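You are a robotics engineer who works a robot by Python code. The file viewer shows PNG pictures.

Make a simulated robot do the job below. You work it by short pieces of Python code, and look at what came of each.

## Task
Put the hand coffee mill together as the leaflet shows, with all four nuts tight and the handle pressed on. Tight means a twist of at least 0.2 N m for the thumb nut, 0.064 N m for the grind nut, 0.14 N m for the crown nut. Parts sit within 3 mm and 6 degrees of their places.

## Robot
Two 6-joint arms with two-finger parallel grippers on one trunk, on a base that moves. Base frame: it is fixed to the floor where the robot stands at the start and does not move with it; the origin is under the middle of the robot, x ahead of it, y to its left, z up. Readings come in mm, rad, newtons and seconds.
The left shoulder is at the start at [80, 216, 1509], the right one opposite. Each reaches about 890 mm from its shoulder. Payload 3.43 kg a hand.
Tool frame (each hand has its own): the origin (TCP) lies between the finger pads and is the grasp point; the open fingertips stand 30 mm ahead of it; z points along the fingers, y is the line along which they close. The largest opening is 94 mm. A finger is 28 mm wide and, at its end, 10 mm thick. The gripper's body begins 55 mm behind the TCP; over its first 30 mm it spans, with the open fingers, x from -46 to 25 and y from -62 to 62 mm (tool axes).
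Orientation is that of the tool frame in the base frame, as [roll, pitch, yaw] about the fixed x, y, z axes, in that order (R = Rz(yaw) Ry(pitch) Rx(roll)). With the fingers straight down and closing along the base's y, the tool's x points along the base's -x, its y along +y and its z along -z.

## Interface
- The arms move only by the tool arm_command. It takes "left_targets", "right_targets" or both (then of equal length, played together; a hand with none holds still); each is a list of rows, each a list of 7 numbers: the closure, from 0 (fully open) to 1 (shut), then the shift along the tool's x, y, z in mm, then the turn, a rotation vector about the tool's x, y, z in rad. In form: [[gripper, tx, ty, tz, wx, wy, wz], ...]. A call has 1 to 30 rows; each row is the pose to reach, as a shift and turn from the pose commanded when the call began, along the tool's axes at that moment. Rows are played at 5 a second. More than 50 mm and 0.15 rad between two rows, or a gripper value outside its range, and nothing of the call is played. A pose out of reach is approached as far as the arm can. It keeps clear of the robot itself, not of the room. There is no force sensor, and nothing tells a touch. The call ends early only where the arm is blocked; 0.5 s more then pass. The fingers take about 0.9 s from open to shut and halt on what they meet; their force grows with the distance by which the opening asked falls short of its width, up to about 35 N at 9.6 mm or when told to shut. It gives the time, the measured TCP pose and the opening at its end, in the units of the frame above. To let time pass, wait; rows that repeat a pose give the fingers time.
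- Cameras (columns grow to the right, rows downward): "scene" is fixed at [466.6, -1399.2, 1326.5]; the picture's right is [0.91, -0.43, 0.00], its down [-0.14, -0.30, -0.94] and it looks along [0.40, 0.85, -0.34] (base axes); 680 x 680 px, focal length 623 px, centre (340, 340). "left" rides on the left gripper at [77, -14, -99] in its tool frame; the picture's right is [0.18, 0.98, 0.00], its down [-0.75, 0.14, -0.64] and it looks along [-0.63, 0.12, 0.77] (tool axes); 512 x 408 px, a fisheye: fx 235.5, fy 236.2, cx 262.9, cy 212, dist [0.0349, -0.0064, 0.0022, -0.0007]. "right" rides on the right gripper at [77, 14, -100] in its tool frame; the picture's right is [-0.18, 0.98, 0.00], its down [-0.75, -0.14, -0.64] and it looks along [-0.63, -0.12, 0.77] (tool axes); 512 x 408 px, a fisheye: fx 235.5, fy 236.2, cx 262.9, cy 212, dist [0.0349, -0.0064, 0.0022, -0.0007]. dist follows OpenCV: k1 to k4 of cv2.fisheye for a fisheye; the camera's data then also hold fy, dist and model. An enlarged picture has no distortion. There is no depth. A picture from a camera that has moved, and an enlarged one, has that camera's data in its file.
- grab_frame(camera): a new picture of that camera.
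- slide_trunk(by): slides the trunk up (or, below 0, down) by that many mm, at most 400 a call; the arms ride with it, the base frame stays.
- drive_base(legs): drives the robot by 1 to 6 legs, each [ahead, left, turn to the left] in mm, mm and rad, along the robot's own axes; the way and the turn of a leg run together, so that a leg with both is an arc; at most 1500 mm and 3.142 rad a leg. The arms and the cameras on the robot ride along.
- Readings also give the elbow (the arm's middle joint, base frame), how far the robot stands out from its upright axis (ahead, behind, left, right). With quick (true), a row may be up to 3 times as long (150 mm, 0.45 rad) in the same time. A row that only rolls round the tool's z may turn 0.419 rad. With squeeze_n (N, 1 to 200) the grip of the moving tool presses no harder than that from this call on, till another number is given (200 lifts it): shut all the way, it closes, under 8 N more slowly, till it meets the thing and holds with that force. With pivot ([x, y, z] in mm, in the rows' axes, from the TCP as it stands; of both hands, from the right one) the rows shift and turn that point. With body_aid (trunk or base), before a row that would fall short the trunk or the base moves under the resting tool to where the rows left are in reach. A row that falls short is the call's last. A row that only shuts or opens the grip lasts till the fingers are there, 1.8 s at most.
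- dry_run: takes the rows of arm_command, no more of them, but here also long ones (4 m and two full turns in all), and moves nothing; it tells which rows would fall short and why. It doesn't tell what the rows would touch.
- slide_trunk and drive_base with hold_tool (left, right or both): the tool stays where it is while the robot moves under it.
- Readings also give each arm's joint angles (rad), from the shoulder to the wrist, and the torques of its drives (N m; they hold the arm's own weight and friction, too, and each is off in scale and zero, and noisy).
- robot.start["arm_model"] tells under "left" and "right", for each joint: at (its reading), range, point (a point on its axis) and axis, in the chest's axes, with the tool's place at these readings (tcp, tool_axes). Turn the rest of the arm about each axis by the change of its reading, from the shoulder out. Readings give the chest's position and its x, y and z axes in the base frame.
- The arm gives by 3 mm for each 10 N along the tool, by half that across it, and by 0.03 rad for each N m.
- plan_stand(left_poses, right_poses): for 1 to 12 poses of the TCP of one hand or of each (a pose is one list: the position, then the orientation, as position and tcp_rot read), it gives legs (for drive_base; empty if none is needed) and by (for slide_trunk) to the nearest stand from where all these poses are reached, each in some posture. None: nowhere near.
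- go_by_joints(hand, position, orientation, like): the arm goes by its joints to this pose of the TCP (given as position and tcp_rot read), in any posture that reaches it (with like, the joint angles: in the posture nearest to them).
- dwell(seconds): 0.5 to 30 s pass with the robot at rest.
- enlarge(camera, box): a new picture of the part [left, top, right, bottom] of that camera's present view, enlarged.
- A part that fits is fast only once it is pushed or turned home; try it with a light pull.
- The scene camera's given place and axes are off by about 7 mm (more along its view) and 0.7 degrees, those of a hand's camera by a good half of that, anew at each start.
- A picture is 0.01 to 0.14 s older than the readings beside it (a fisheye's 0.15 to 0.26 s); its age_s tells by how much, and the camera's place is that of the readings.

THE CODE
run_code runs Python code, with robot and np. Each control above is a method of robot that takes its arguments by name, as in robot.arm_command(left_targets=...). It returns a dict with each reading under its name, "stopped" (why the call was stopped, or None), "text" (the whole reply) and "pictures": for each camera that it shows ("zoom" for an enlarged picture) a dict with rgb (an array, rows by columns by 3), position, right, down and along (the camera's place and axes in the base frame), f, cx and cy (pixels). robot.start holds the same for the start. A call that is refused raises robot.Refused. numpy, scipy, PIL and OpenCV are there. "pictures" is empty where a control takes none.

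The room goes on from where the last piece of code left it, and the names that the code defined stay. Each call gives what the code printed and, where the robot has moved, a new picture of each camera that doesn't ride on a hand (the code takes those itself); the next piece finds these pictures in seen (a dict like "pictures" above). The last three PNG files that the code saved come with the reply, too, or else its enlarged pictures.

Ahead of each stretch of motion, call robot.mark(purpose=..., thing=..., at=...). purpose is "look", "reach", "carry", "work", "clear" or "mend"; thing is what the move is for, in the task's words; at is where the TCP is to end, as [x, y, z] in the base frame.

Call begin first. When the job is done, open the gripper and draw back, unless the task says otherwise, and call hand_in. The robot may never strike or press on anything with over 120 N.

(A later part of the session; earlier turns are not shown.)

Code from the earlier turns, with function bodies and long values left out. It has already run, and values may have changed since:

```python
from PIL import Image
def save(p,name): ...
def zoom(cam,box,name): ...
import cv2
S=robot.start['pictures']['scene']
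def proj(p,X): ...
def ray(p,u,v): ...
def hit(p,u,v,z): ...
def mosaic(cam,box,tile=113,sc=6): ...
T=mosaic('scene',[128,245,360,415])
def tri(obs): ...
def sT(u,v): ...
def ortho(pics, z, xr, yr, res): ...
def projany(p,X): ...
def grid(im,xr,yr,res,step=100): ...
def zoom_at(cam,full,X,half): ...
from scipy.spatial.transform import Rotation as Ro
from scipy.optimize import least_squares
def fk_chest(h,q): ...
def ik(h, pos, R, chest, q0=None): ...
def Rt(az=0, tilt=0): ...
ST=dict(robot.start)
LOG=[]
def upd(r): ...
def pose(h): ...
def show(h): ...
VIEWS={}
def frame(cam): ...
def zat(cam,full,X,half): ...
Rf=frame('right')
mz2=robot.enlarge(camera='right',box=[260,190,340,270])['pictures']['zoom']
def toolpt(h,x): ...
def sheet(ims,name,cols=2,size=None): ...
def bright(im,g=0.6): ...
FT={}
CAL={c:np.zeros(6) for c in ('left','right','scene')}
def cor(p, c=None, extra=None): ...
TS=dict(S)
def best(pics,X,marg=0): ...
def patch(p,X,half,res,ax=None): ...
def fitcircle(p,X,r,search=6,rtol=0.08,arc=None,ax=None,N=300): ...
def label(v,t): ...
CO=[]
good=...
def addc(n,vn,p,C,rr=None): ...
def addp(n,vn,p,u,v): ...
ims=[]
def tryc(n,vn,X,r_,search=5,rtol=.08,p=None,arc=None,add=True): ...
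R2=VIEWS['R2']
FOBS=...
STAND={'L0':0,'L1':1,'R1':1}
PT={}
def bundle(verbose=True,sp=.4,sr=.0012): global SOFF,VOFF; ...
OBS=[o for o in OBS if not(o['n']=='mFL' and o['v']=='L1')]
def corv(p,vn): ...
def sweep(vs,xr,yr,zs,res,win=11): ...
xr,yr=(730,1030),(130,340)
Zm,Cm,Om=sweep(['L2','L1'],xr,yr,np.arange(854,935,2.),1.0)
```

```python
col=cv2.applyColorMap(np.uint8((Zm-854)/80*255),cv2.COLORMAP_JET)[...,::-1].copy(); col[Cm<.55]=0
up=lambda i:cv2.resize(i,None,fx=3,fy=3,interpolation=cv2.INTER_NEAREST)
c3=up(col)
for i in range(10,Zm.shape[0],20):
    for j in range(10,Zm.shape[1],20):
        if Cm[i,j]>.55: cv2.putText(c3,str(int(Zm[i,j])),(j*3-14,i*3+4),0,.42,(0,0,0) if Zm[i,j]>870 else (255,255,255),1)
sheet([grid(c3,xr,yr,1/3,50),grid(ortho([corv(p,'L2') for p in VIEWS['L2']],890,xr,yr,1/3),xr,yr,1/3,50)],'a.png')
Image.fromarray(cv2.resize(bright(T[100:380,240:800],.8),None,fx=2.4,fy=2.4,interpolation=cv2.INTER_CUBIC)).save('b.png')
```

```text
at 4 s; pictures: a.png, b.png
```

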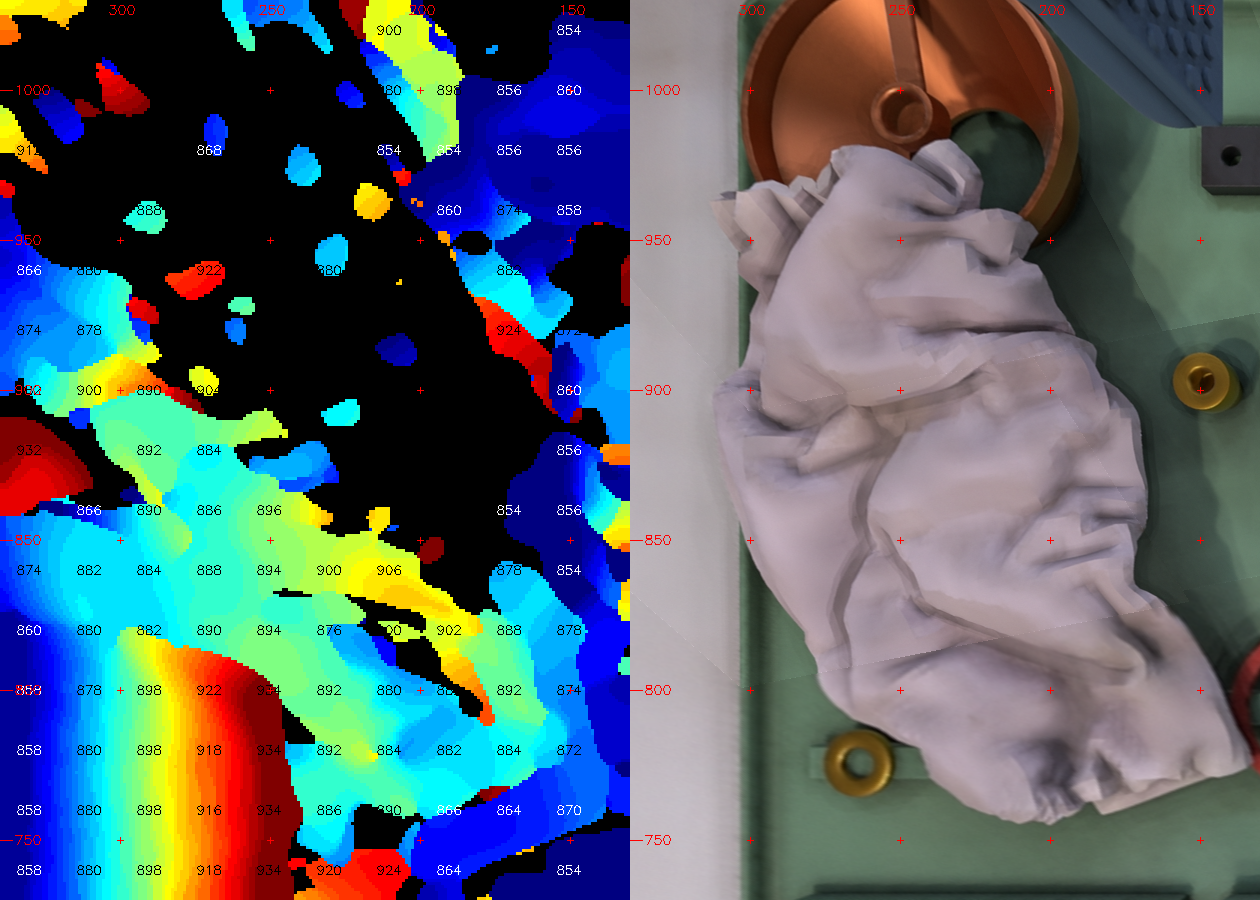

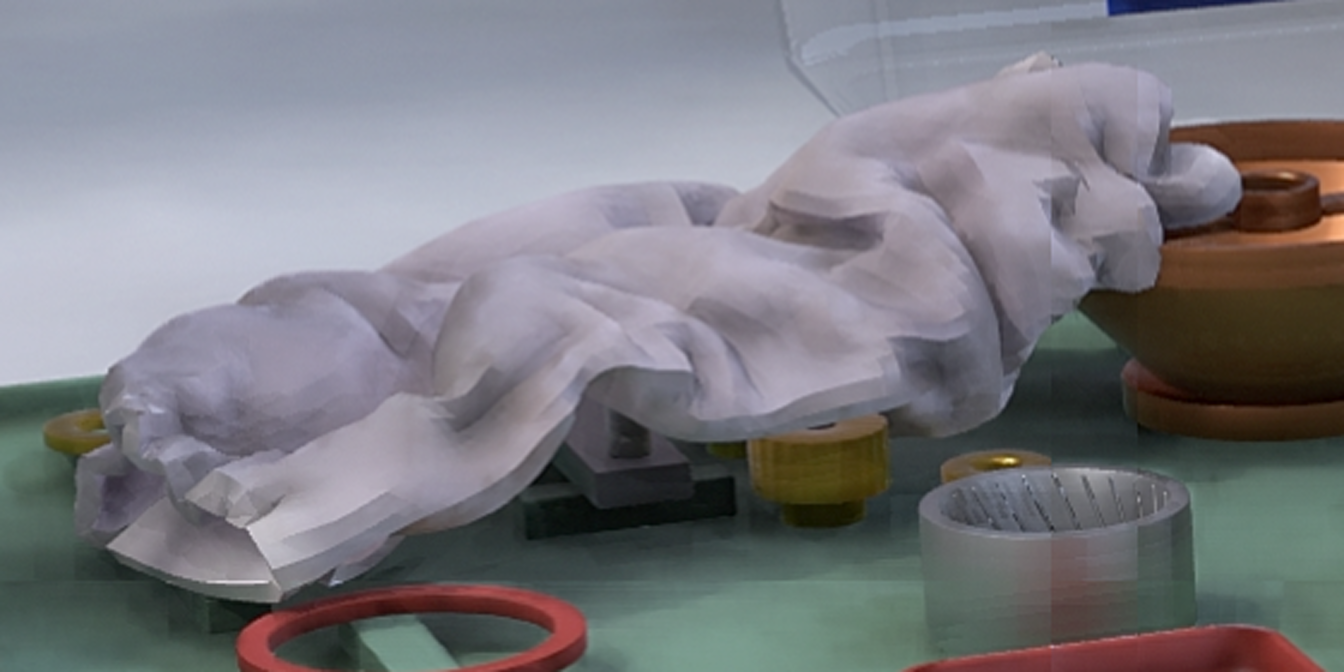

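```python
from scipy.spatial.transform import Slerp
CMD={h:pose(h) for h in('left','right')}; GR={'left':0.,'right':0.}
def gw(w): return float(np.clip(1-w/94.,0,1))
def path(h,wps,v=44,w=.135,blend=40,ease=2.,n=None,start=None):
    # wps: (pos,R or None,grip or None); returns poses per row
    p0,R0=pose(h) if start is None else start; P=[p0];Rs=[R0];G=[GR[h]]
    for wp in wps:
        wp=list(wp)+[None]*(3-len(wp)); P.append(np.array(wp[0],float)); Rs.append(Rs[-1] if wp[1] is None else wp[1]); G.append(G[-1] if wp[2] is None else wp[2])
    P=np.array(P); RR=Ro.from_matrix(np.array(Rs))
    L=np.array([max(np.linalg.norm(P[i+1]-P[i]),(RR[i].inv()*RR[i+1]).magnitude()*v/w,1e-3) for i in range(len(P)-1)]); s=np.r_[0,np.cumsum(L)]
    sl=Slerp(s,RR)
    def lin(t): return np.array([np.interp(t,s,P[:,k]) for k in range(3)])
    def at(t):
        for i in range(1,len(s)-1):
            b=min(blend,L[i-1]*.5,L[i]*.5)
            if abs(t-s[i])<b:
                u=(t-s[i]+b)/(2*b); a,c=sl(s[i]-b),sl(s[i]+b); m=RR[i]
                r1=a*Ro.from_rotvec((a.inv()*m).as_rotvec()*u); r2=m*Ro.from_rotvec((m.inv()*c).as_rotvec()*u)
                return (1-u)**2*lin(s[i]-b)+2*u*(1-u)*P[i]+u*u*lin(s[i]+b),(r1*Ro.from_rotvec((r1.inv()*r2).as_rotvec()*u)).as_matrix()
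        return lin(t),sl(min(t,s[-1])).as_matrix()
    N=n or max(1,int(np.ceil(s[-1]/v+min(ease,np.sqrt(s[-1]/v)*1.5))))
    k=np.arange(N)+.5; sp=np.minimum(1,np.minimum(k,N-k)/max(ease,.5)); t=np.cumsum(sp); t*=s[-1]/t[-1]
    return [(*at(x),float(np.interp(x,s,G))) for x in t]
def torows(base,ps):
    p0,R0=base; return [[float(np.clip(g,0,1)),*map(float,R0.T@(p-p0)),*map(float,Ro.from_matrix(R0.T@R).as_rotvec())] for p,R,g in ps]
def play(left=None,right=None,quiet=False,base=None,**kw):
    A={h:list(v) for h,v in(('left',left),('right',right)) if v}; n=max(len(v) for v in A.values())
    for v in A.values(): v+=[v[-1]]*(n-len(v))
    base={h:pose(h) for h in A} if base is None else base; nch=-(-n//30); step=-(-n//nch)
    for i in range(0,n,step):
        rows={h:torows(base[h],A[h][i:i+step]) for h in A}
        r=upd(robot.arm_command(**{h+'_targets':rows[h] for h in A},**kw))
        for h in A:
            l=rows[h][-1]; p,R=CMD[h]; CMD[h]=(p+R@np.array(l[1:4]),R@Ro.from_rotvec(l[4:]).as_matrix()); GR[h]=l[0]; base[h]=A[h][min(i+step,n)-1][:2]
        if r['stopped']:
            print(r['text']); 
            for h in A: CMD[h]=pose(h)
            return r
    if not quiet:
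        for h in A: rep(h,A[h][-1])
    return r
def rep(h,tg=None):
    p,R=pose(h); s=f"t={ST['time']} {h} at {p} w {ST[h+'_width']} meas-cmd {p-CMD[h][0]} rot {Ro.from_matrix(R@CMD[h][1].T).as_rotvec()*1000}"
    if tg is not None: s+=f" | off target {p-tg[0]} {Ro.from_matrix(R@tg[1].T).as_rotvec()*1000}"
    print(s,'\n   q',np.array(ST[h+'_joint angles']),'tq',np.array(ST[h+'_joint torques']),'chest',ST['chest position'])
def dry(h,ps):
    ps=ps[::-1][::-(-len(ps)//30)][::-1]
    r=robot.dry_run(**{h+'_targets':torows(pose(h),ps)}); print('dry',h,r['text']); return r
def grip(h,g,sq=None,n=1):
    kw={} if sq is None else dict(squeeze_n=sq)
    r=upd(robot.arm_command(**{h+'_targets':[[g,0,0,0,0,0,0]]*n},**kw)); GR[h]=g; rep(h); return r
def chest(): return (*ST['chest position'],ST['robot x, y, heading'][2])
def reach(h,p,R):
    q,e=ik(h,p,R,chest(),ST[h+'_joint angles']); return q,round(e,1)
Lf=frame('left')
ex=[zat('left',Lf,X,40) for X in([780,420,853],[950,450,853],[1080,250,853])]
xr,yr=(600,1250),(-100,750)
Image.fromarray(grid(ortho([cor(p) for p in [Lf]+ex],853,xr,yr,.8),xr,yr,.8,100)).save('a.png')
for p,R in (([865,230,912],Rt(0)),([865,230,1070],Rt(0)),([790,430,915],Rt(30,30)),([770,430,915],Rt(50,30))): print(p,reach('left',p,R))
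```

```text
[865, 230, 912] (array([ 0.57,  0.58,  0.  ,  0.76, -0.  , -1.34, -0.56]), 0.0)
[865, 230, 1070] (array([ 0.57,  0.53,  0.  ,  1.34, -0.  , -1.87, -0.56]), 0.0)
[790, 430, 915] (array([ 0.99,  0.56,  0.  ,  0.71,  0.31, -0.82, -0.62]), 0.0)
[770, 430, 915] (array([ 0.96,  0.46,  0.  ,  0.87,  0.05, -0.82, -0.1 ]), 0.0)
at 4 s; pictures: a.png
```

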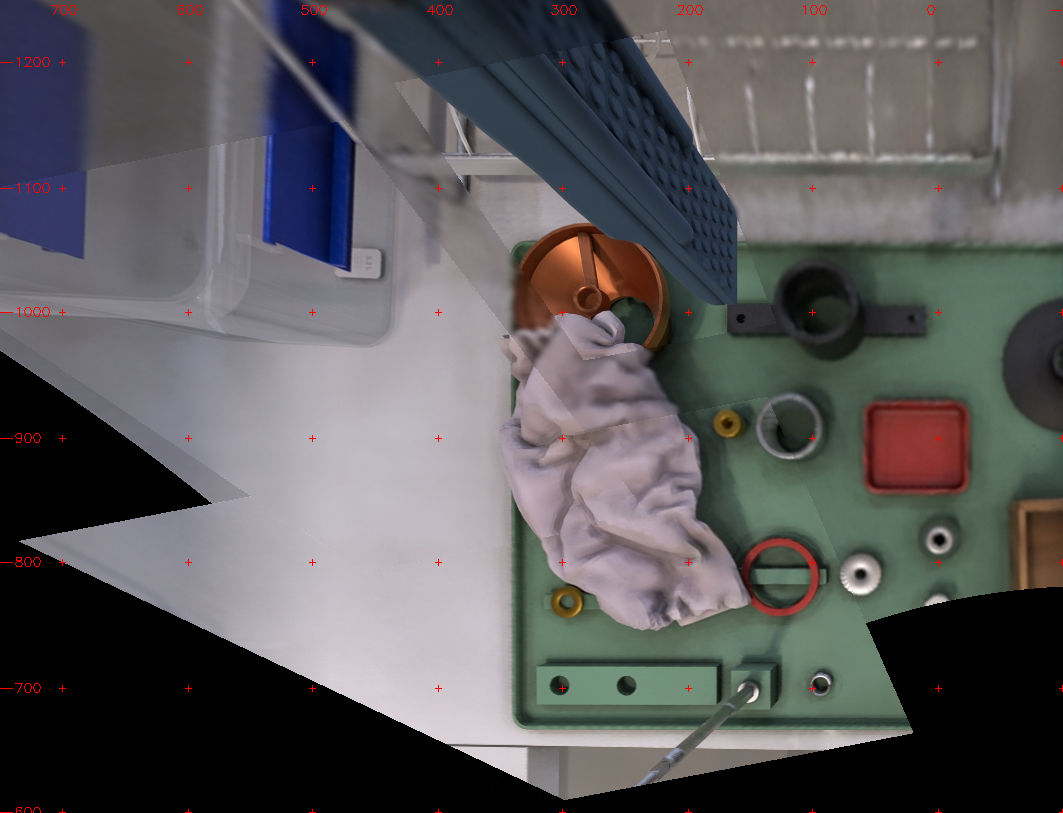

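```python
pl=path('left',[([865,228,1000],Rt(0),gw(70))])
pr=path('right',[([700,-113,985],Rt(0),gw(50))])
dry('left',pl); dry('right',pr)
robot.mark(purpose='reach',thing='cloth over the parts, and the drawer',at=[865,228,1000])
play(left=pl,right=pr)
Lf=frame('left'); Rf=frame('right'); save(Lf,'left.png'); save(Rf,'right.png')
```

```text
dry left every row is in reach
dry right every row is in reach
t=7.3 left at [860.8 228.2 998.6] w 70.2 meas-cmd [-4.2  0.2 -1.4] rot [-2.6  -2.99 -4.6 ] | off target [-4.2  0.2 -1.4] [-2.6  -2.99 -4.6 ] 
   q [ 0.56  0.51  0.    1.16  0.   -1.67 -0.56] tq [ 0.32 15.91  0.43  8.16 -0.06 -0.01  0.01] chest [331.6, -267.1, 1508.9]
t=7.3 right at [ 700.4 -109.6  988.4] w 50.2 meas-cmd [0.4 3.4 3.4] rot [ 3.6 -4.   2.6] | off target [0.4 3.4 3.4] [ 3.6 -4.   2.6] 
   q [-0.92  0.33  0.    1.41 -0.   -1.73  0.91] tq [ 0.48 15.55  0.1   6.87  0.02  0.07 -0.09] chest [331.6, -267.1, 1508.9]
at 7 s; pictures: scene, left.png, right.png
```

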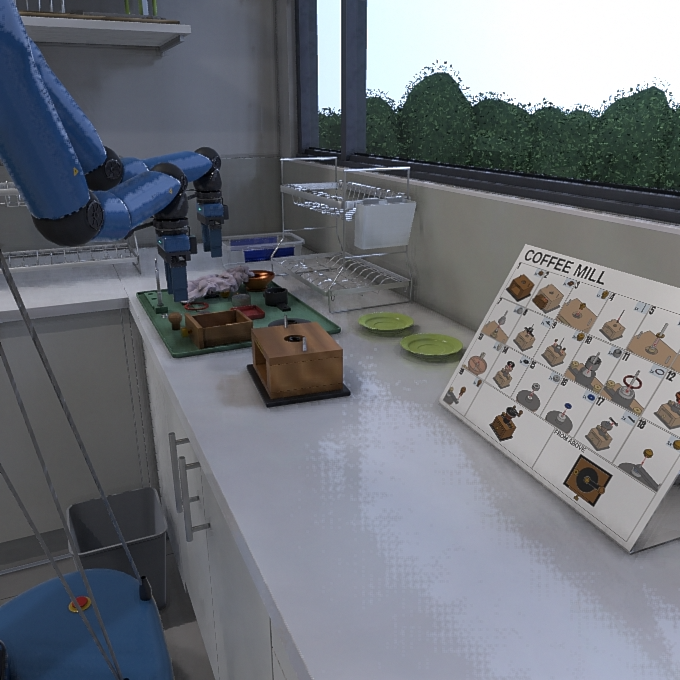

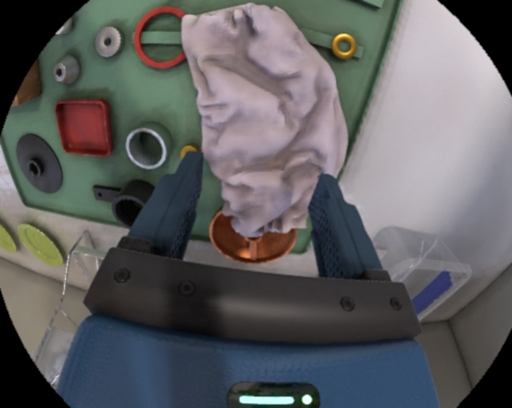

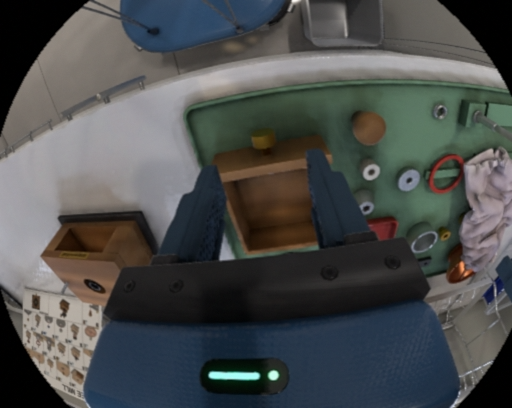

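```python
def frame(cam):
    r=upd(robot.grab_frame(camera=cam)); p=r['pictures'][cam]; p['cam']=cam
    if cam!='scene': p['tool']=pose(cam); p['w']=ST[cam+'_width']/2
    return p
RAD=dict(boss=10,cone=10.1,earR=3.5,gasket=30,hole1=7.55,hole2=7.55,housing=30,lid=53.5,mhole=20,ring=24,washer=12,white=10)
def zc(cam,F,X,size):
    # sharp view of a ball of radius size round X
    d=np.linalg.norm(np.array(X)-F['position']); half=int(max(14,np.ceil(size/d*F['f'])))
    p=zat(cam,cor(F),np.array(X,float),half)
    if 'tool' in F: p['tool']=F['tool']; p['w']=F['w']
    return p
def survey(cam,vn,names,F=None,search=3,rtol=.03):
    F=frame(cam) if F is None else F; VIEWS.setdefault(vn,[])
    for n in names:
        p=zc(cam,F,PT[n],RAD[n]+9); VIEWS[vn].append(p); q=cor(p)
        C,rr,v=fitcircle(q,PT[n],RAD[n],search,rtol); ims.append(label(cv2.resize(v,(240,240)),f'{n} {vn} {rr:.1f} d{(C-PT[n])[:2].round(1)}'))
        u=projany(q,C)[0]; OBS.append(dict(n=n,v=vn,p={k:v for k,v in p.items() if k!='rgb'},u=u,rr=rr/np.linalg.norm(C-q['position'])))
    return F
def drop(vn,*ns):
    global OBS; OBS=[o for o in OBS if not(o['v']==vn and o['n'] in ns)]
ims=[]
Lf=survey('left','L3',['washer','gasket','ring','cone','lid'],search=5)
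rep('left')
Rf=survey('right','R3',['white','cone','gasket','ring','mhole','boss'],search=5)
sheet(ims,'a.png',5)
VIEWS['L3']+=[zat('left',Lf,[x,y,890],40) for x in (790,860,930) for y in (190,270)]
DZ=[zc('right',Rf,X,s) for X,s in (([705,-112,880],26),([730,-160,890],30),([730,-65,890],30),([840,-155,890],35),([840,-70,890],35),([785,-390,900],70))]
VIEWS['R3']+=DZ
sheet([bright(p['rgb'],.65) for p in DZ],'b.png',3)
```

```text
t=7.3 left at [860.8 228.2 998.6] w 70.2 meas-cmd [-4.2  0.2 -1.4] rot [-2.6  -2.99 -4.6 ] 
   q [ 0.56  0.51  0.    1.16  0.   -1.67 -0.56] tq [ 0.32 15.91  0.43  8.16 -0.06 -0.01  0.01] chest [331.6, -267.1, 1508.9]
at 7 s; pictures: a.png, b.png
```

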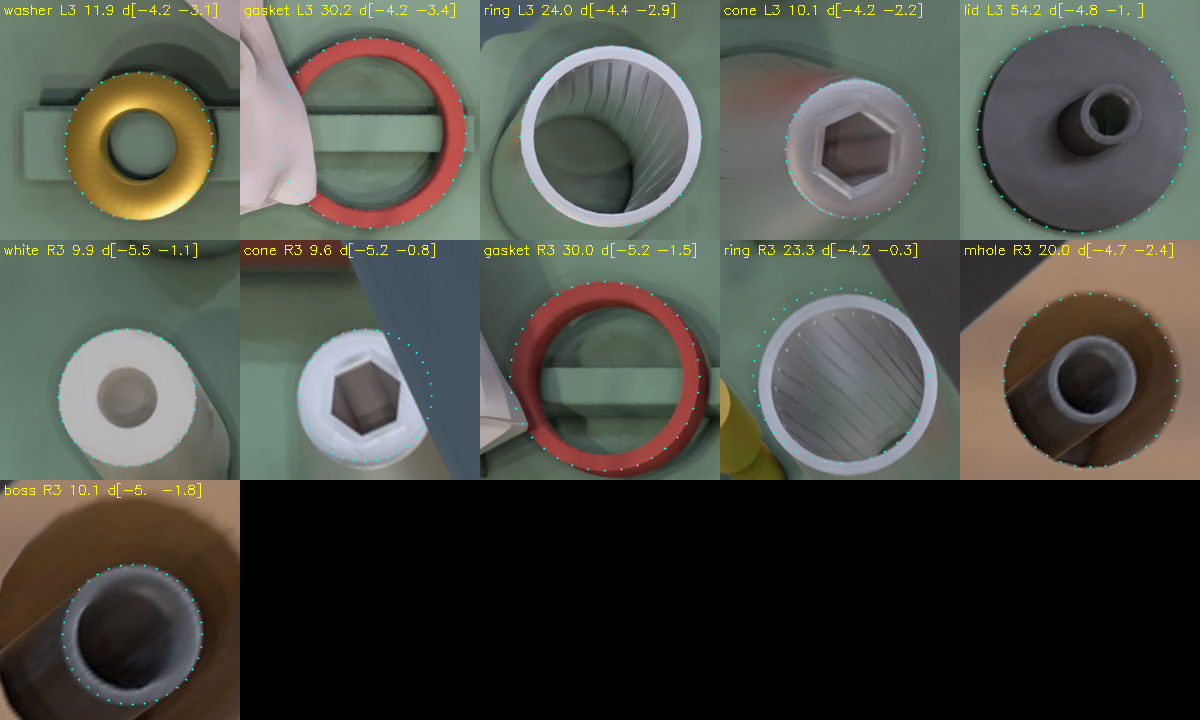

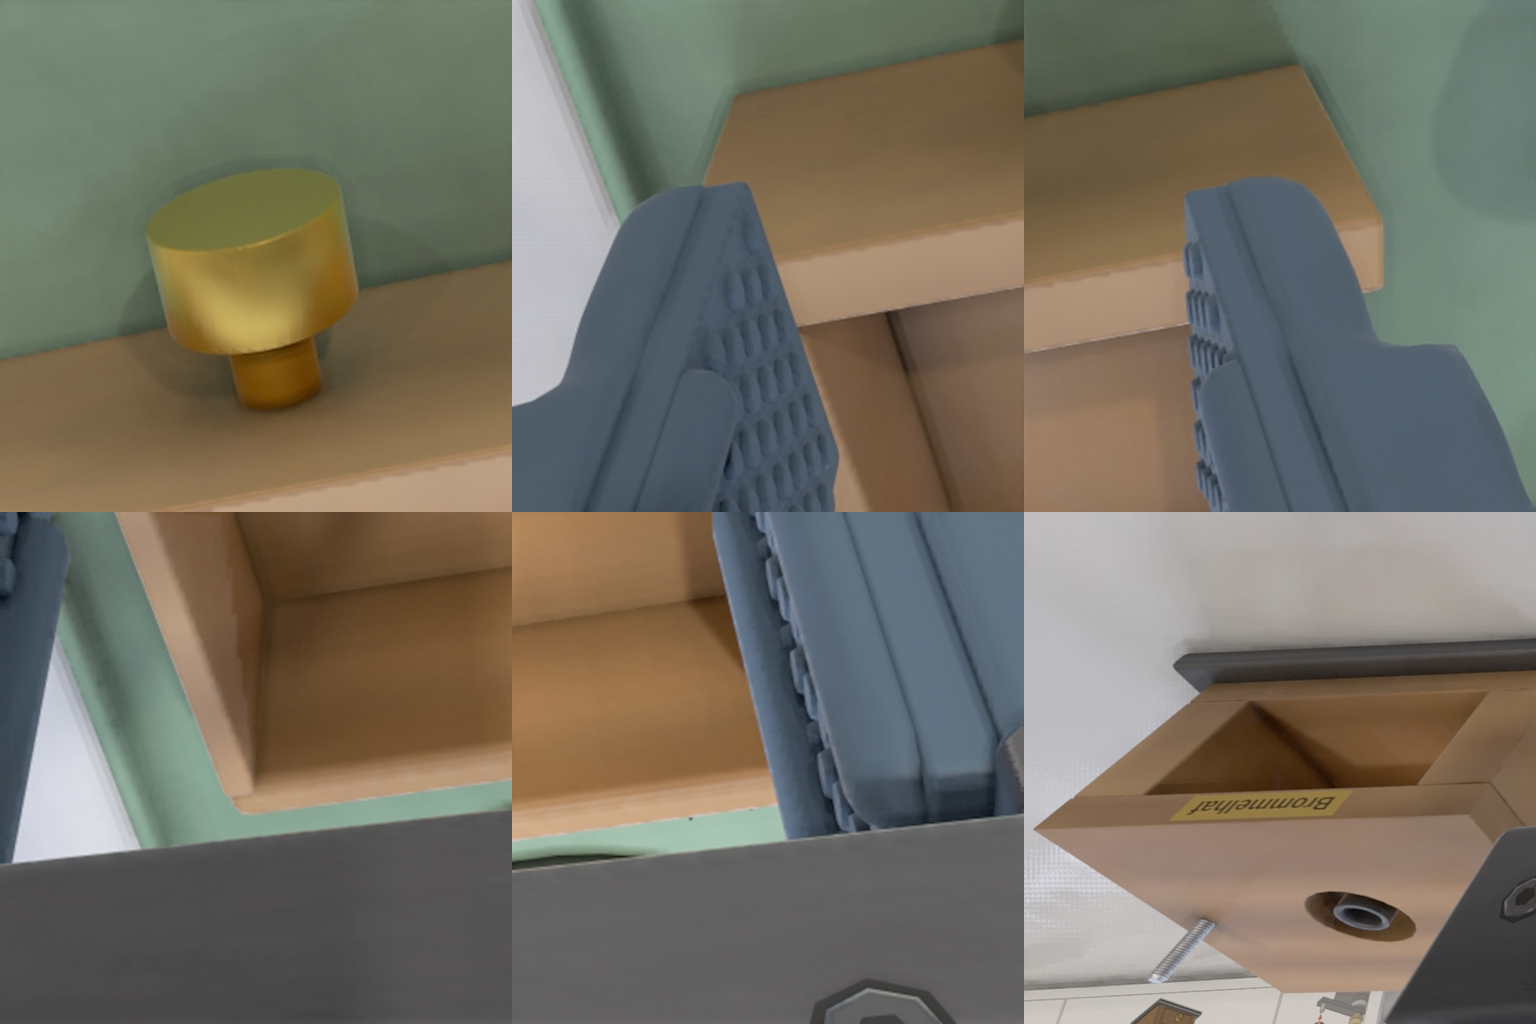

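```python
for l in LOG: print(l['time'],l['robot x, y, heading'],l['chest position'],l['chest axes'][2],l['left_position'])
drop('R3','cone','ring','gasket')
STAND.update(L2=2,R2=2)
p=DZ[5]
for n,u,v in (('mFR',1034-1024,829-512),('bFR',1211-1024,685-512),('mFL',1472-1024,816-512),('stud2',1155-1024,978-512)): addp(n,'R3',p,u,v); OBS[-1]['s']=.002
bundle()
```

```text
2.4 [165.7, -264.1, 0.0] [166.9, -263.5, 1508.5] [-0.0009, 0.0021, 1.0] [742.4, 12.0, 1098.6]
4.4 [330.2, -265.9, -0.006] [334.7, -267.4, 1508.4] [0.0021, 0.0001, 1.0] [910.5, 7.9, 1096.9]
7.3 [329.8, -265.9, -0.006] [331.6, -267.1, 1508.9] [0.0002, 0.0003, 1.0] [860.8, 228.2, 998.6]
Traceback (most recent call last):
  File "code24", line 2, in <module>
    for l in LOG: print(l['time'],l['robot x, y, heading'],l['chest position'],l['chest axes'][2],l['left_position'])
                        ~^^^^^^^^
KeyError: 'time'
at 7 s; pictures: none, as the robot has not moved
```

```python
LOG=[l for l in LOG if 'time' in l]
def camA(p): 
    A=np.stack([p['right'],p['down'],p['along']],1); U,_,Vt=np.linalg.svd(A); return U@Vt
for vn,l,h in (('L0',robot.start,'left'),('L1',LOG[0],'left'),('L2',LOG[1],'left'),('L3',LOG[2],'left'),('R1',LOG[0],'right'),('R2',LOG[1],'right'),('R3',LOG[2],'right')):
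    R=Ro.from_euler('xyz',l[h+'_tcp_rot']).as_matrix(); tp=np.array(l[h+'_position'])
    for p in (VIEWS[vn][0],VIEWS[vn][-1]): print(vn,R.T@(p['position']-tp),Ro.from_matrix(R.T@camA(p)).as_rotvec()*1000,p['position'])
drop('R3','cone','ring','gasket')
STAND.update(L2=2,R2=2)
p=DZ[5]
for n,u,v in (('mFR',1034-1024,829-512),('bFR',1211-1024,685-512),('mFL',1472-1024,816-512),('stud2',1155-1024,978-512)): addp(n,'R3',p,u,v); OBS[-1]['s']=.002
bundle()
```

```text
L0 [ 75.41 -15.91 -98.66] [-578.96 -481.76 1324.72] [ 499.1  261.3 1196.5]
L0 [ 75.41 -15.91 -98.66] [-578.96 -481.76 1324.72] [ 499.1  261.3 1196.5]
L1 [ 77.81 -14.93 -98.99] [-578.74 -480.28 1326.44] [ 664.2   -2.8 1197.3]
L1 [ 77.81 -14.93 -98.99] [-578.74 -480.28 1326.44] [ 664.2   -2.8 1197.3]
L2 [ 77.96 -14.46 -99.37] [-581.15 -480.27 1326.7 ] [ 832.4   -6.3 1196.2]
L2 [ 77.96 -14.46 -99.37] [-581.15 -480.27 1326.7 ] [ 832.4   -6.3 1196.2]
L3 [ 76.03 -16.41 -98.59] [-580.75 -480.99 1325.79] [ 784.4  212.4 1097. ]
L3 [ 76.03 -16.41 -98.59] [-580.75 -480.99 1325.79] [ 784.4  212.4 1097. ]
R1 [ 77.82  13.72 -99.38] [-504.35 -608.03 1674.56] [ 524.3 -400.9 1100.2]
R1 [ 77.82  13.72 -99.38] [-504.35 -608.03 1674.56] [ 524.3 -400.9 1100.2]
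R2 [  77.35   13.56 -100.37] [-506.78 -608.23 1677.8 ] [ 692.  -404.3 1098.7]
R2 [  77.35   13.56 -100.37] [-506.78 -608.23 1677.8 ] [ 692.  -404.3 1098.7]
R3 [ 78.87  12.66 -98.87] [-503.84 -609.85 1677.97] [ 621.1  -97.5 1087. ]
R3 [ 78.87  12.66 -98.87] [-503.84 -609.85 1677.97] [ 621.1  -97.5 1087. ]
left [ 1.43 -1.79  3.31] [ 8.14  2.85 -6.81] sd [0.38 0.54 1.49] [2.66 2.18 1.49]
right [ 0.24 -0.1   0.48] [  1.84   0.43 -12.31] sd [0.45 0.65 1.48] [3.43 2.53 1.79]
scene [-1.6   4.4   7.55] [-7.63  3.04  3.41] sd [2.86 2.92 4.65] [2.31 1.97 3.87]
finger [ 0.22  0.75 -0.2 ] stands [-2.6   1.49 -1.53 -0.03 -2.76 -1.18 -5.04 -1.65 -0.54] cost 20.32134976981887 104
bFL [ 792.73 -314.24  863.18] sd [1.18 0.98 1.7 ]  R2:0.0 L1:0.3 L2:0.3
bFR [ 774.35 -471.63  861.87] sd [1.3  1.23 1.71]  R2:0.0 S0:0.1 R3:0.2
boss [ 847.75 -400.37  937.06] sd [1.23 1.06 1.55] r 10.01 R2:0.0 S0:0.1 L1:0.2 R3:0.1
cone [814.7   -3.41 873.43] sd [1.03 0.69 1.67] r 10.14 L0:0.2 L1:0.1 L2:0.1 L3:0.1
earR [985.78  17.86 862.52] sd [1.78 0.77 2.59] r 3.53 L2:0.0 L1:0.0
gasket [785.57 120.15 864.17] sd [1.   0.58 1.71] r 30.09 L1:0.3 L2:0.1 S0:0.6 L3:0.2
hole1 [700.93 292.66 861.56] sd [1.08 0.93 2.01] r 7.59 L0:0.1 L1:0.1 L2:0.1 S0:0.3
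hole2 [700.76 240.61 861.45] sd [1.06 1.05 2.03] r 7.61 L1:0.1 L2:0.1 S0:0.1
housing [985.76  84.01 890.8 ] sd [1.39 0.77 1.85] r 30.12 L1:0.2 L2:0.0 S0:0.3
lid [ 952.51 -105.47  856.08] sd [1.28 0.98 1.83] r 53.71 L2:0.2 R2:0.4 L3:0.3
mBL [ 921.59 -330.33  936.1 ] sd [1.28 1.23 1.61]  S0:0.2 L1:0.4 L2:0.4
mFL [ 793.5  -313.3   935.89] sd [1.13 0.96 1.54]  R2:0.2 S0:0.4 R3:0.9
mFR [ 774.33 -471.81  936.43] sd [1.24 1.19 1.58]  R2:0.0 S0:0.1 R3:0.5
mhole [ 847.91 -400.35  936.66] sd [1.24 1.06 1.56] r 19.94 R2:0.1 S0:0.3 R3:0.1
ring [899.2  108.1  877.98] sd [1.13 0.59 1.66] r 24.02 L2:0.1 L1:0.1 S0:0.3 L3:0.0
stud1 [ 855.55 -335.42  960.73] sd [1.2  1.21 1.54]  S0:0.1 L1:0.3 L2:0.3
stud2 [ 840.11 -465.89  960.9 ] sd [1.29 1.2  1.55]  R2:0.0 S0:0.2 R3:0.9
washer [766.18 285.42 863.54] sd [1.03 0.78 1.95] r 11.97 L0:0.1 L1:0.1 L2:0.0 L3:0.1
white [761.56  -2.08 874.88] sd [1.05 0.6  1.79] r 9.96 L0:0.2 L1:0.3 R3:0.2
at 7 s; pictures: none, as the robot has not moved
```

```python
ims=[]
r=upd(robot.dwell(seconds=1.0)); rep('left'); rep('right'); print(ST['chest axes'],ST['robot x, y, heading'])
F=frame('left'); print(F['position'],Lf['position'])
p1=zc('left',Lf,PT['washer'],21); p0=VIEWS['L3'][0]; print(p0['cx'],p1['cx'],p0['cy'],p1['cy'],p0['f'],p1['f'])
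for p in (p0,p1):
    q=dict(p); q.update({k:p0[k] for k in('position','right','down','along')}); q=cor(q)
    print(fitcircle(q,PT['washer'],12,3,.03)[:2])
```

```text
t=8.3 left at [860.9 227.9 998.7] w 70.2 meas-cmd [-4.1 -0.1 -1.3] rot [-2.6  -2.99 -4.6 ] 
   q [ 0.56  0.51  0.    1.16  0.   -1.67 -0.56] tq [ 0.53 15.39  0.15  7.8  -0.09 -0.05  0.  ] chest [331.7, -267.5, 1508.9]
t=8.3 right at [ 700.5 -109.8  988.5] w 50.2 meas-cmd [0.5 3.2 3.5] rot [ 3.6 -4.   2.6] 
   q [-0.92  0.33  0.    1.41 -0.   -1.73  0.91] tq [-0.2  14.94  0.03  7.03 -0.02  0.01 -0.06] chest [331.7, -267.5, 1508.9]
[[1.0, -0.0033, -0.0002], [0.0033, 1.0, -0.0001], [0.0002, 0.0001, 1.0]] [329.8, -265.9, -0.006]
[ 784.5  212.1 1097.2] [ 784.4  212.4 1097. ]
-411.1 -385.7 1524.6 1537.4 1501.6 1442.6
(array([766.43, 285.08, 863.54]), np.float64(11.898655703930926))
(array([766.55, 284.99, 863.54]), np.float64(11.917816391990073))
at 8 s; pictures: scene, 184_zoom.png
```

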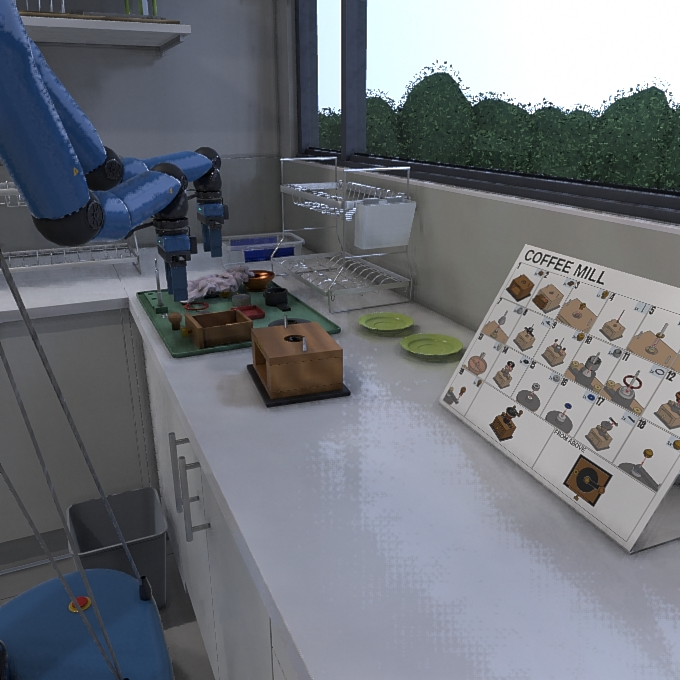

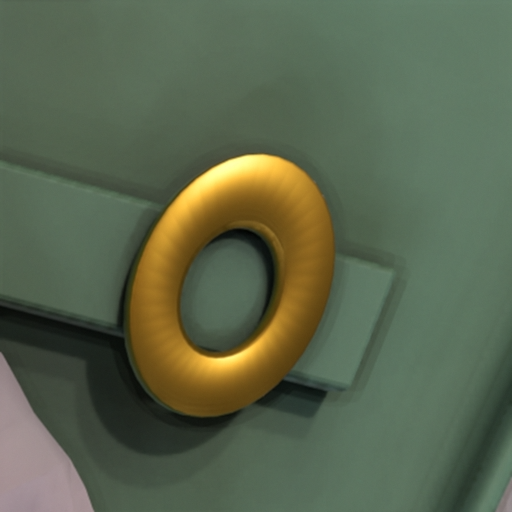

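```python
MNT={'left':np.array([77.,-14,-99.3]),'right':np.array([77.3,14,-99.7])}
TOOL={}
for vn,l,h in (('L0',robot.start,'left'),('L1',LOG[0],'left'),('L2',LOG[1],'left'),('L3',LOG[2],'left'),('R1',LOG[0],'right'),('R2',LOG[1],'right'),('R3',LOG[2],'right')):
    TOOL[vn]=(np.array(l[h+'_position']),Ro.from_euler('xyz',l[h+'_tcp_rot']).as_matrix())
MA={'left':Ro.from_matrix([TOOL[v][1].T@camA(VIEWS[v][0]) for v in('L0','L1','L2','L3')]).mean().as_matrix(),'right':Ro.from_matrix([TOOL[v][1].T@camA(VIEWS[v][0]) for v in('R1','R2','R3')]).mean().as_matrix()}
print(np.round(MA['left'],4).tolist(),np.round(MA['right'],4).tolist())
def rebase(p,tool):
    if p.get('reb'): return p
    tp,R=tool; c=p['cam']; p['raw']=(p['position'],camA(p)); p['tool']=tool
    A=Ro.from_matrix([R@MA[c],camA(p)]).mean().as_matrix()
    p.update(position=tp+R@MNT[c],right=A[:,0],down=A[:,1],along=A[:,2],reb=True); return p
bundle(False)
for vn in TOOL:
    for p in VIEWS[vn]: rebase(p,TOOL[vn])
for o in OBS:
    if o['v'] in TOOL: rebase(o['p'],TOOL[o['v']])
for p in FT.values(): rebase(p,p['tool'])
bundle(False); print({k:v*[1,1,1,1e3,1e3,1e3] for k,v in VOFF.items()})
```

```text
[[0.1838, -0.7542, -0.6305], [0.983, 0.1407, 0.1183], [-0.0005, -0.6415, 0.7672]] [[-0.1845, -0.754, -0.6304], [0.9828, -0.1415, -0.1184], [0.0001, -0.6415, 0.7672]]
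left [ 1.43 -1.79  3.31] [ 8.14  2.85 -6.81] sd [0.38 0.54 1.49] [2.66 2.18 1.49]
right [ 0.24 -0.1   0.48] [  1.84   0.43 -12.31] sd [0.45 0.65 1.48] [3.43 2.53 1.79]
scene [-1.6   4.4   7.55] [-7.63  3.04  3.41] sd [2.86 2.92 4.65] [2.31 1.97 3.87]
finger [ 0.22  0.75 -0.2 ] stands [-2.6   1.49 -1.53 -0.03 -2.76 -1.18 -5.04 -1.65 -0.54] cost 20.321349769703843 104
left [ 0.86 -2.36  2.48] [ 8.96  5.09 -7.65] sd [0.38 0.55 1.47] [2.71 2.22 1.5 ]
right [-0.46  0.82 -0.18] [  4.94   2.69 -12.06] sd [0.46 0.68 1.46] [3.66 2.58 1.78]
scene [ 1.43  3.86 10.95] [-7.   -0.19  3.57] sd [2.86 2.9  4.81] [2.31 2.   3.92]
finger [ 0.24  0.83 -0.15] stands [ 0.32 -0.37  0.62  0.12 -2.21 -0.05 -4.62 -0.35  1.39] cost 21.2757705107524 104
{'L0': array([ 0.  , -0.  , -0.01,  0.  ,  0.08,  0.02]), 'L1': array([ 0.  , -0.01, -0.34,  0.48,  0.67,  0.02]), 'L2': array([-0.11, -0.08,  0.31, -0.37,  0.08, -0.29]), 'L3': array([ 0.31,  0.08,  0.08, -0.13, -0.74,  0.5 ]), 'R2': array([ 0.1 ,  0.08,  0.21,  0.14, -0.24,  0.05]), 'R3': array([-0.31, -0.08, -0.21,  0.02,  0.8 ,  0.02])}
at 8 s; pictures: none, as the robot has not moved
```

```python
def frame(cam):
    p=robot.grab_frame(camera=cam)['pictures'][cam]; p['cam']=cam
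    if cam!='scene': rebase(p,pose(cam)); p['w']=ST[cam+'_width']/2
    return p
def zat(cam,full,X,half):
    p=zoom_at(cam,cor(full),X,half); p['cam']=cam
    if cam!='scene': rebase(p,full['tool']); p['w']=full['w']
    return p
def zc(cam,F,X,size):
    d=np.linalg.norm(np.array(X)-F['position']); return zat(cam,F,np.array(X,float),int(max(14,np.ceil(size/d*F['f']))))
xr,yr=(740,1000),(140,330)
Zm,Cm,Om=sweep(['L3','L2'],xr,yr,np.arange(854,935,1.5),1.0,14)
col=cv2.applyColorMap(np.uint8((Zm-854)/80*255),cv2.COLORMAP_JET)[...,::-1].copy(); col[Cm<.45]=0
c3=up(col)
for i in range(10,Zm.shape[0],15):
    for j in range(10,Zm.shape[1],15):
        if Cm[i,j]>.45: cv2.putText(c3,str(int(Zm[i,j])),(j*3-14,i*3+4),0,.42,(0,0,0) if Zm[i,j]>870 else (255,255,255),1)
sheet([grid(c3,xr,yr,1/3,50),grid(ortho([corv(p,'L3') for p in VIEWS['L3']],895,xr,yr,1/3),xr,yr,1/3,50)],'a.png')
```

```text
at 8 s; pictures: a.png
```

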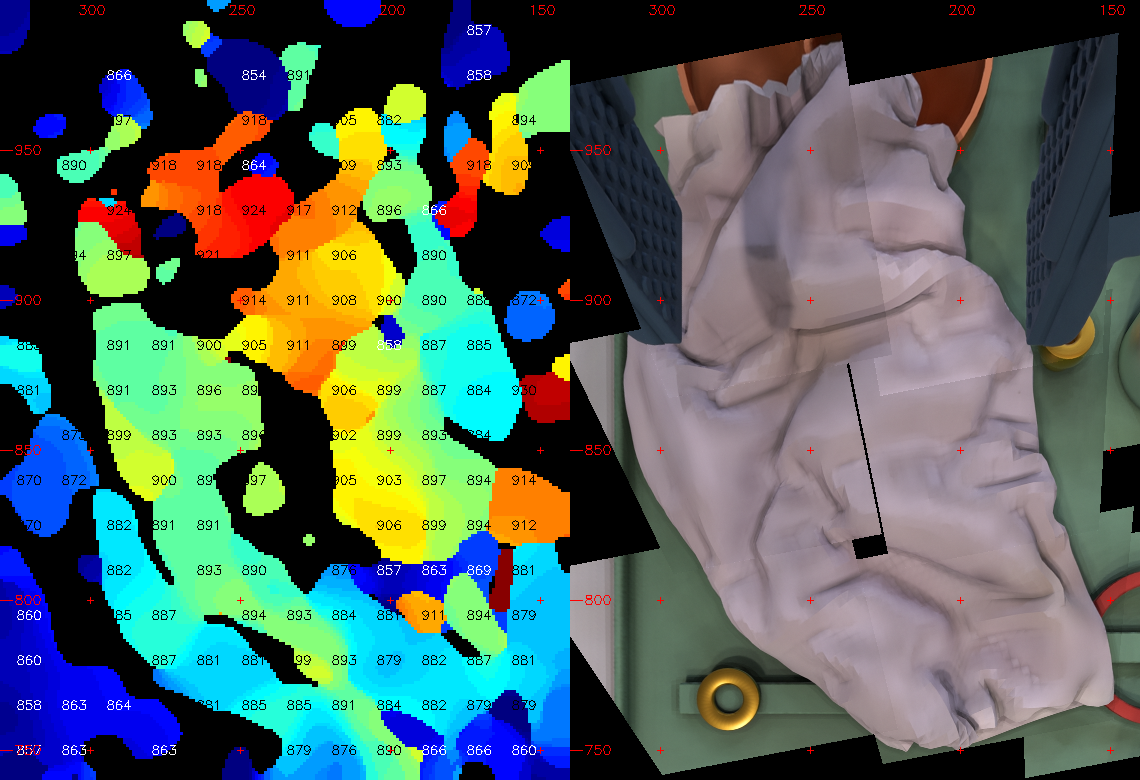

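```python
robot.mark(purpose='reach',thing='cloth over the parts',at=[872,225,918])
play(left=path('left',[([872,225,950],Rt(0)),([872,225,918],)],v=25))
def scz(X,size,name=None,g=.8):
    F=dict(S); p=zat('scene',F,np.array(X,float),int(max(14,np.ceil(size/np.linalg.norm(np.array(X)-S['position'])*S['f']))))
    if name: Image.fromarray(bright(p['rgb'],g)).save(name)
    return p
Lf=frame('left'); a=zc('left',Lf,[872,225,900],75); b=scz([872,225,900],130)
sheet([a['rgb'],b['rgb']],'a.png',2,600)
```

```text
t=10.1 left at [873.3 225.6 919.6] w 70.2 meas-cmd [-2.57  0.24  0.34] rot [-3.22  5.   -1.99] | off target [1.3 0.6 1.6] [-0.6  8.   2.6] 
   q [ 0.54  0.61  0.    0.73 -0.01 -1.34 -0.53] tq [ 0.68 16.03 -0.04  7.6  -0.13 -0.1  -0.05] chest [331.7, -267.4, 1508.9]
at 10 s; pictures: scene, a.png
```

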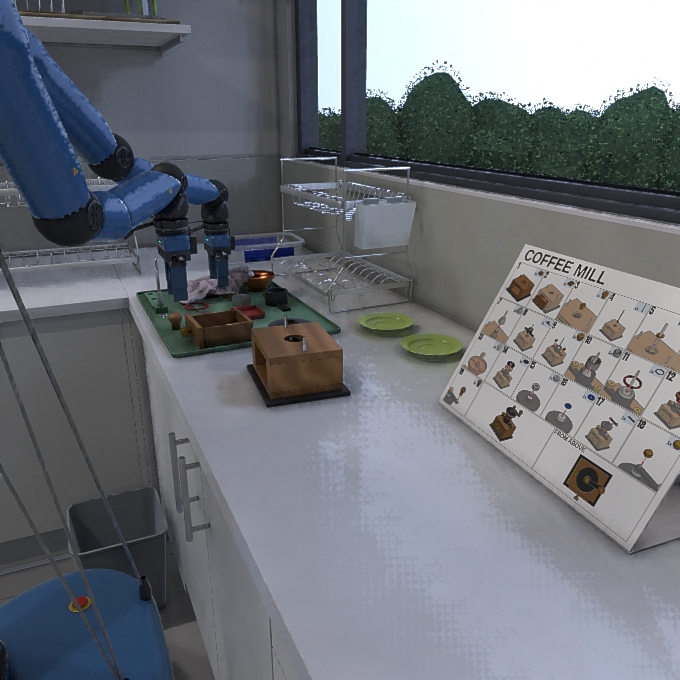

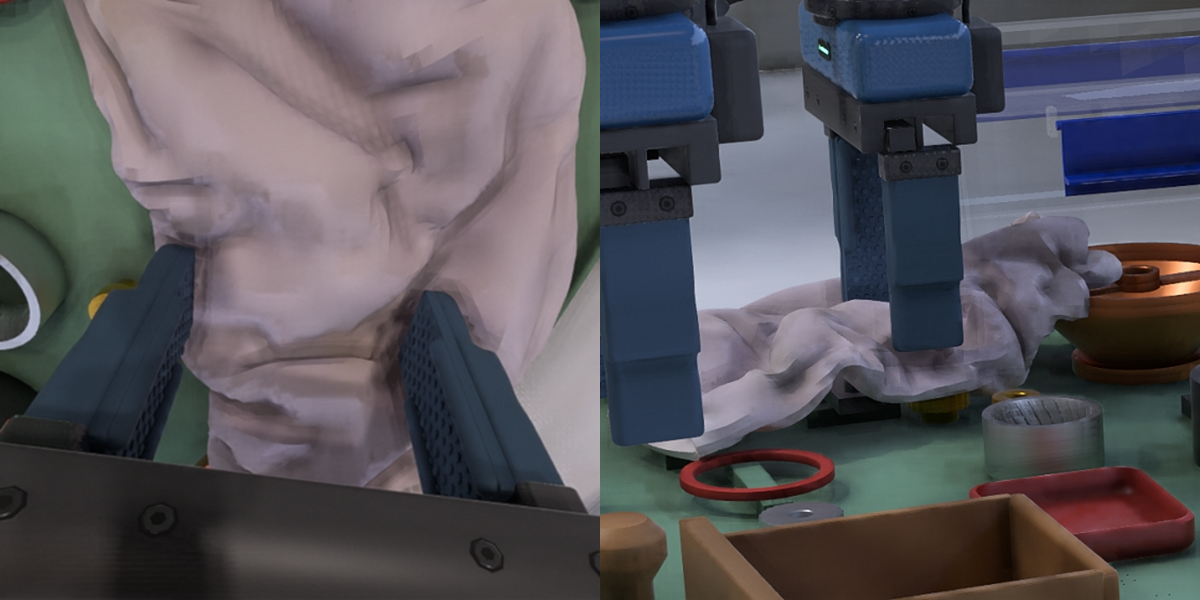

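```python
robot.mark(purpose='reach',thing='cloth over the parts',at=[872,225,918])
grip('left',1.0,sq=20)
Lf=frame('left'); a=zc('left',Lf,[872,225,900],75); b=scz([872,225,900],130)
sheet([a['rgb'],b['rgb']],'a.png',2,600)
```

```text
t=13.9 left at [872.3 226.2 920. ] w 5.7 meas-cmd [-3.57  0.84  0.74] rot [-2. -2.  2.] 
   q [ 0.55  0.6   0.    0.74  0.   -1.35 -0.54] tq [ 0.36 16.33  0.22  7.28 -0.06  0.05  0.01] chest [331.7, -267.5, 1508.9]
at 14 s; pictures: scene, a.png
```

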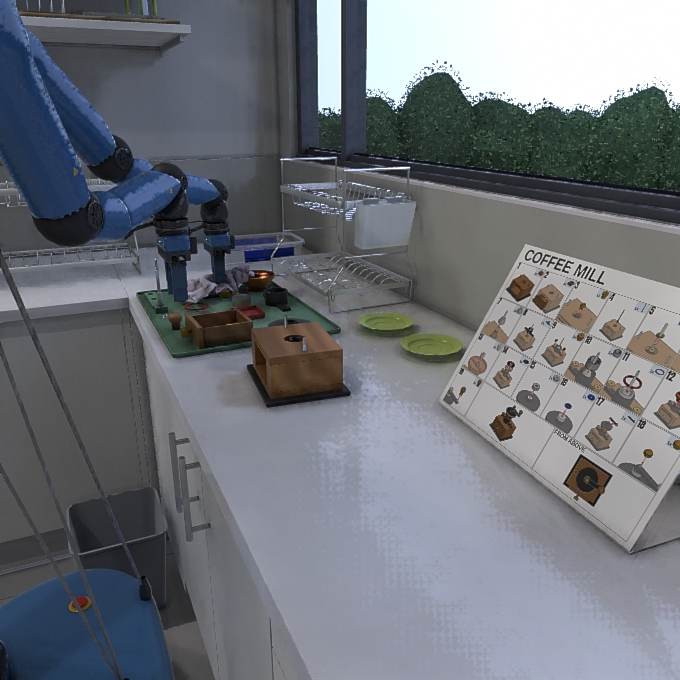

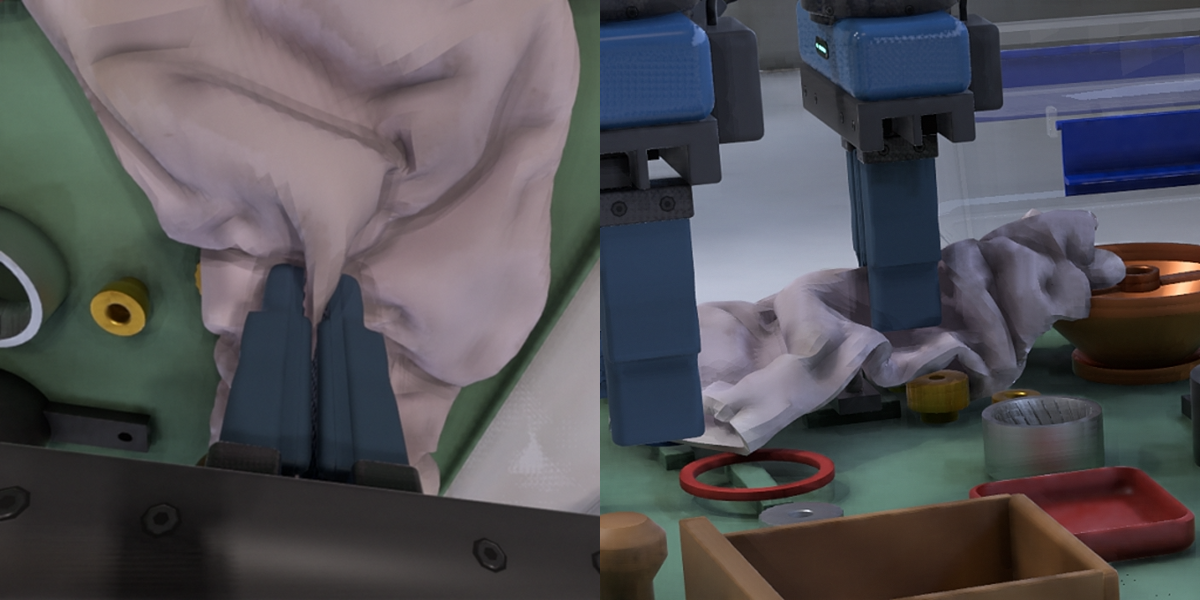

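```python
robot.mark(purpose='carry',thing='cloth over the parts',at=[868,228,1095])
ps=path('left',[([870,226,990],Rt(0)),([868,228,1095],Rt(5,8))],v=20); dry('left',ps); play(left=ps)
Lf=frame('left'); b=scz([872,225,950],170); Rf=frame('right')
sheet([Lf['rgb'],b['rgb']],'a.png',2)
```

```text
dry left every row is in reach
t=16.6 left at [ 867.5  226.8 1096.1] w 5.6 meas-cmd [-4.42 -0.02  1.83] rot [-0.49 -1.24 -0.46] | off target [-0.5 -1.2  1.1] [ 1.52  0.76 -2.45] 
   q [ 0.57  0.49  0.    1.49  0.07 -1.86 -0.46] tq [ 0.65 16.05  0.06  8.46  0.13  0.27 -0.07] chest [332.0, -267.3, 1508.9]
at 18 s; pictures: scene, a.png
```

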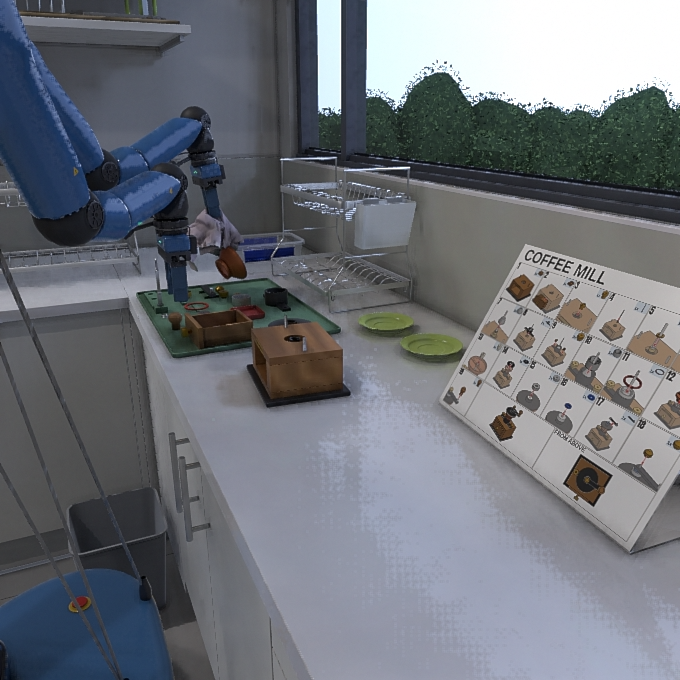

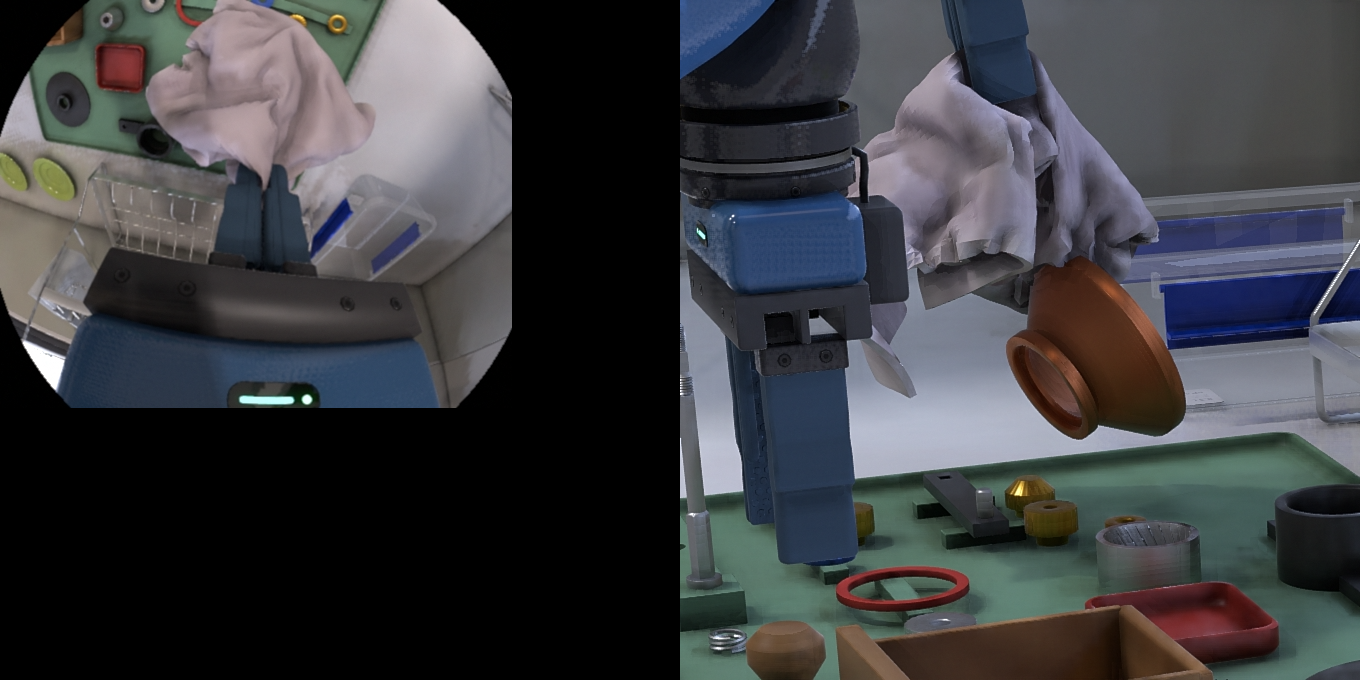

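```python
b=scz([905,235,965],85); Rf=frame('right'); a=zc('right',Rf,[900,235,965],110); save(Rf,'right.png')
sheet([bright(b['rgb'],.7),cv2.resize(bright(a['rgb'],.7),(680,680))],'a.png',2)
HB,HA=b,a
```

```text
at 18 s; pictures: right.png, a.png
```

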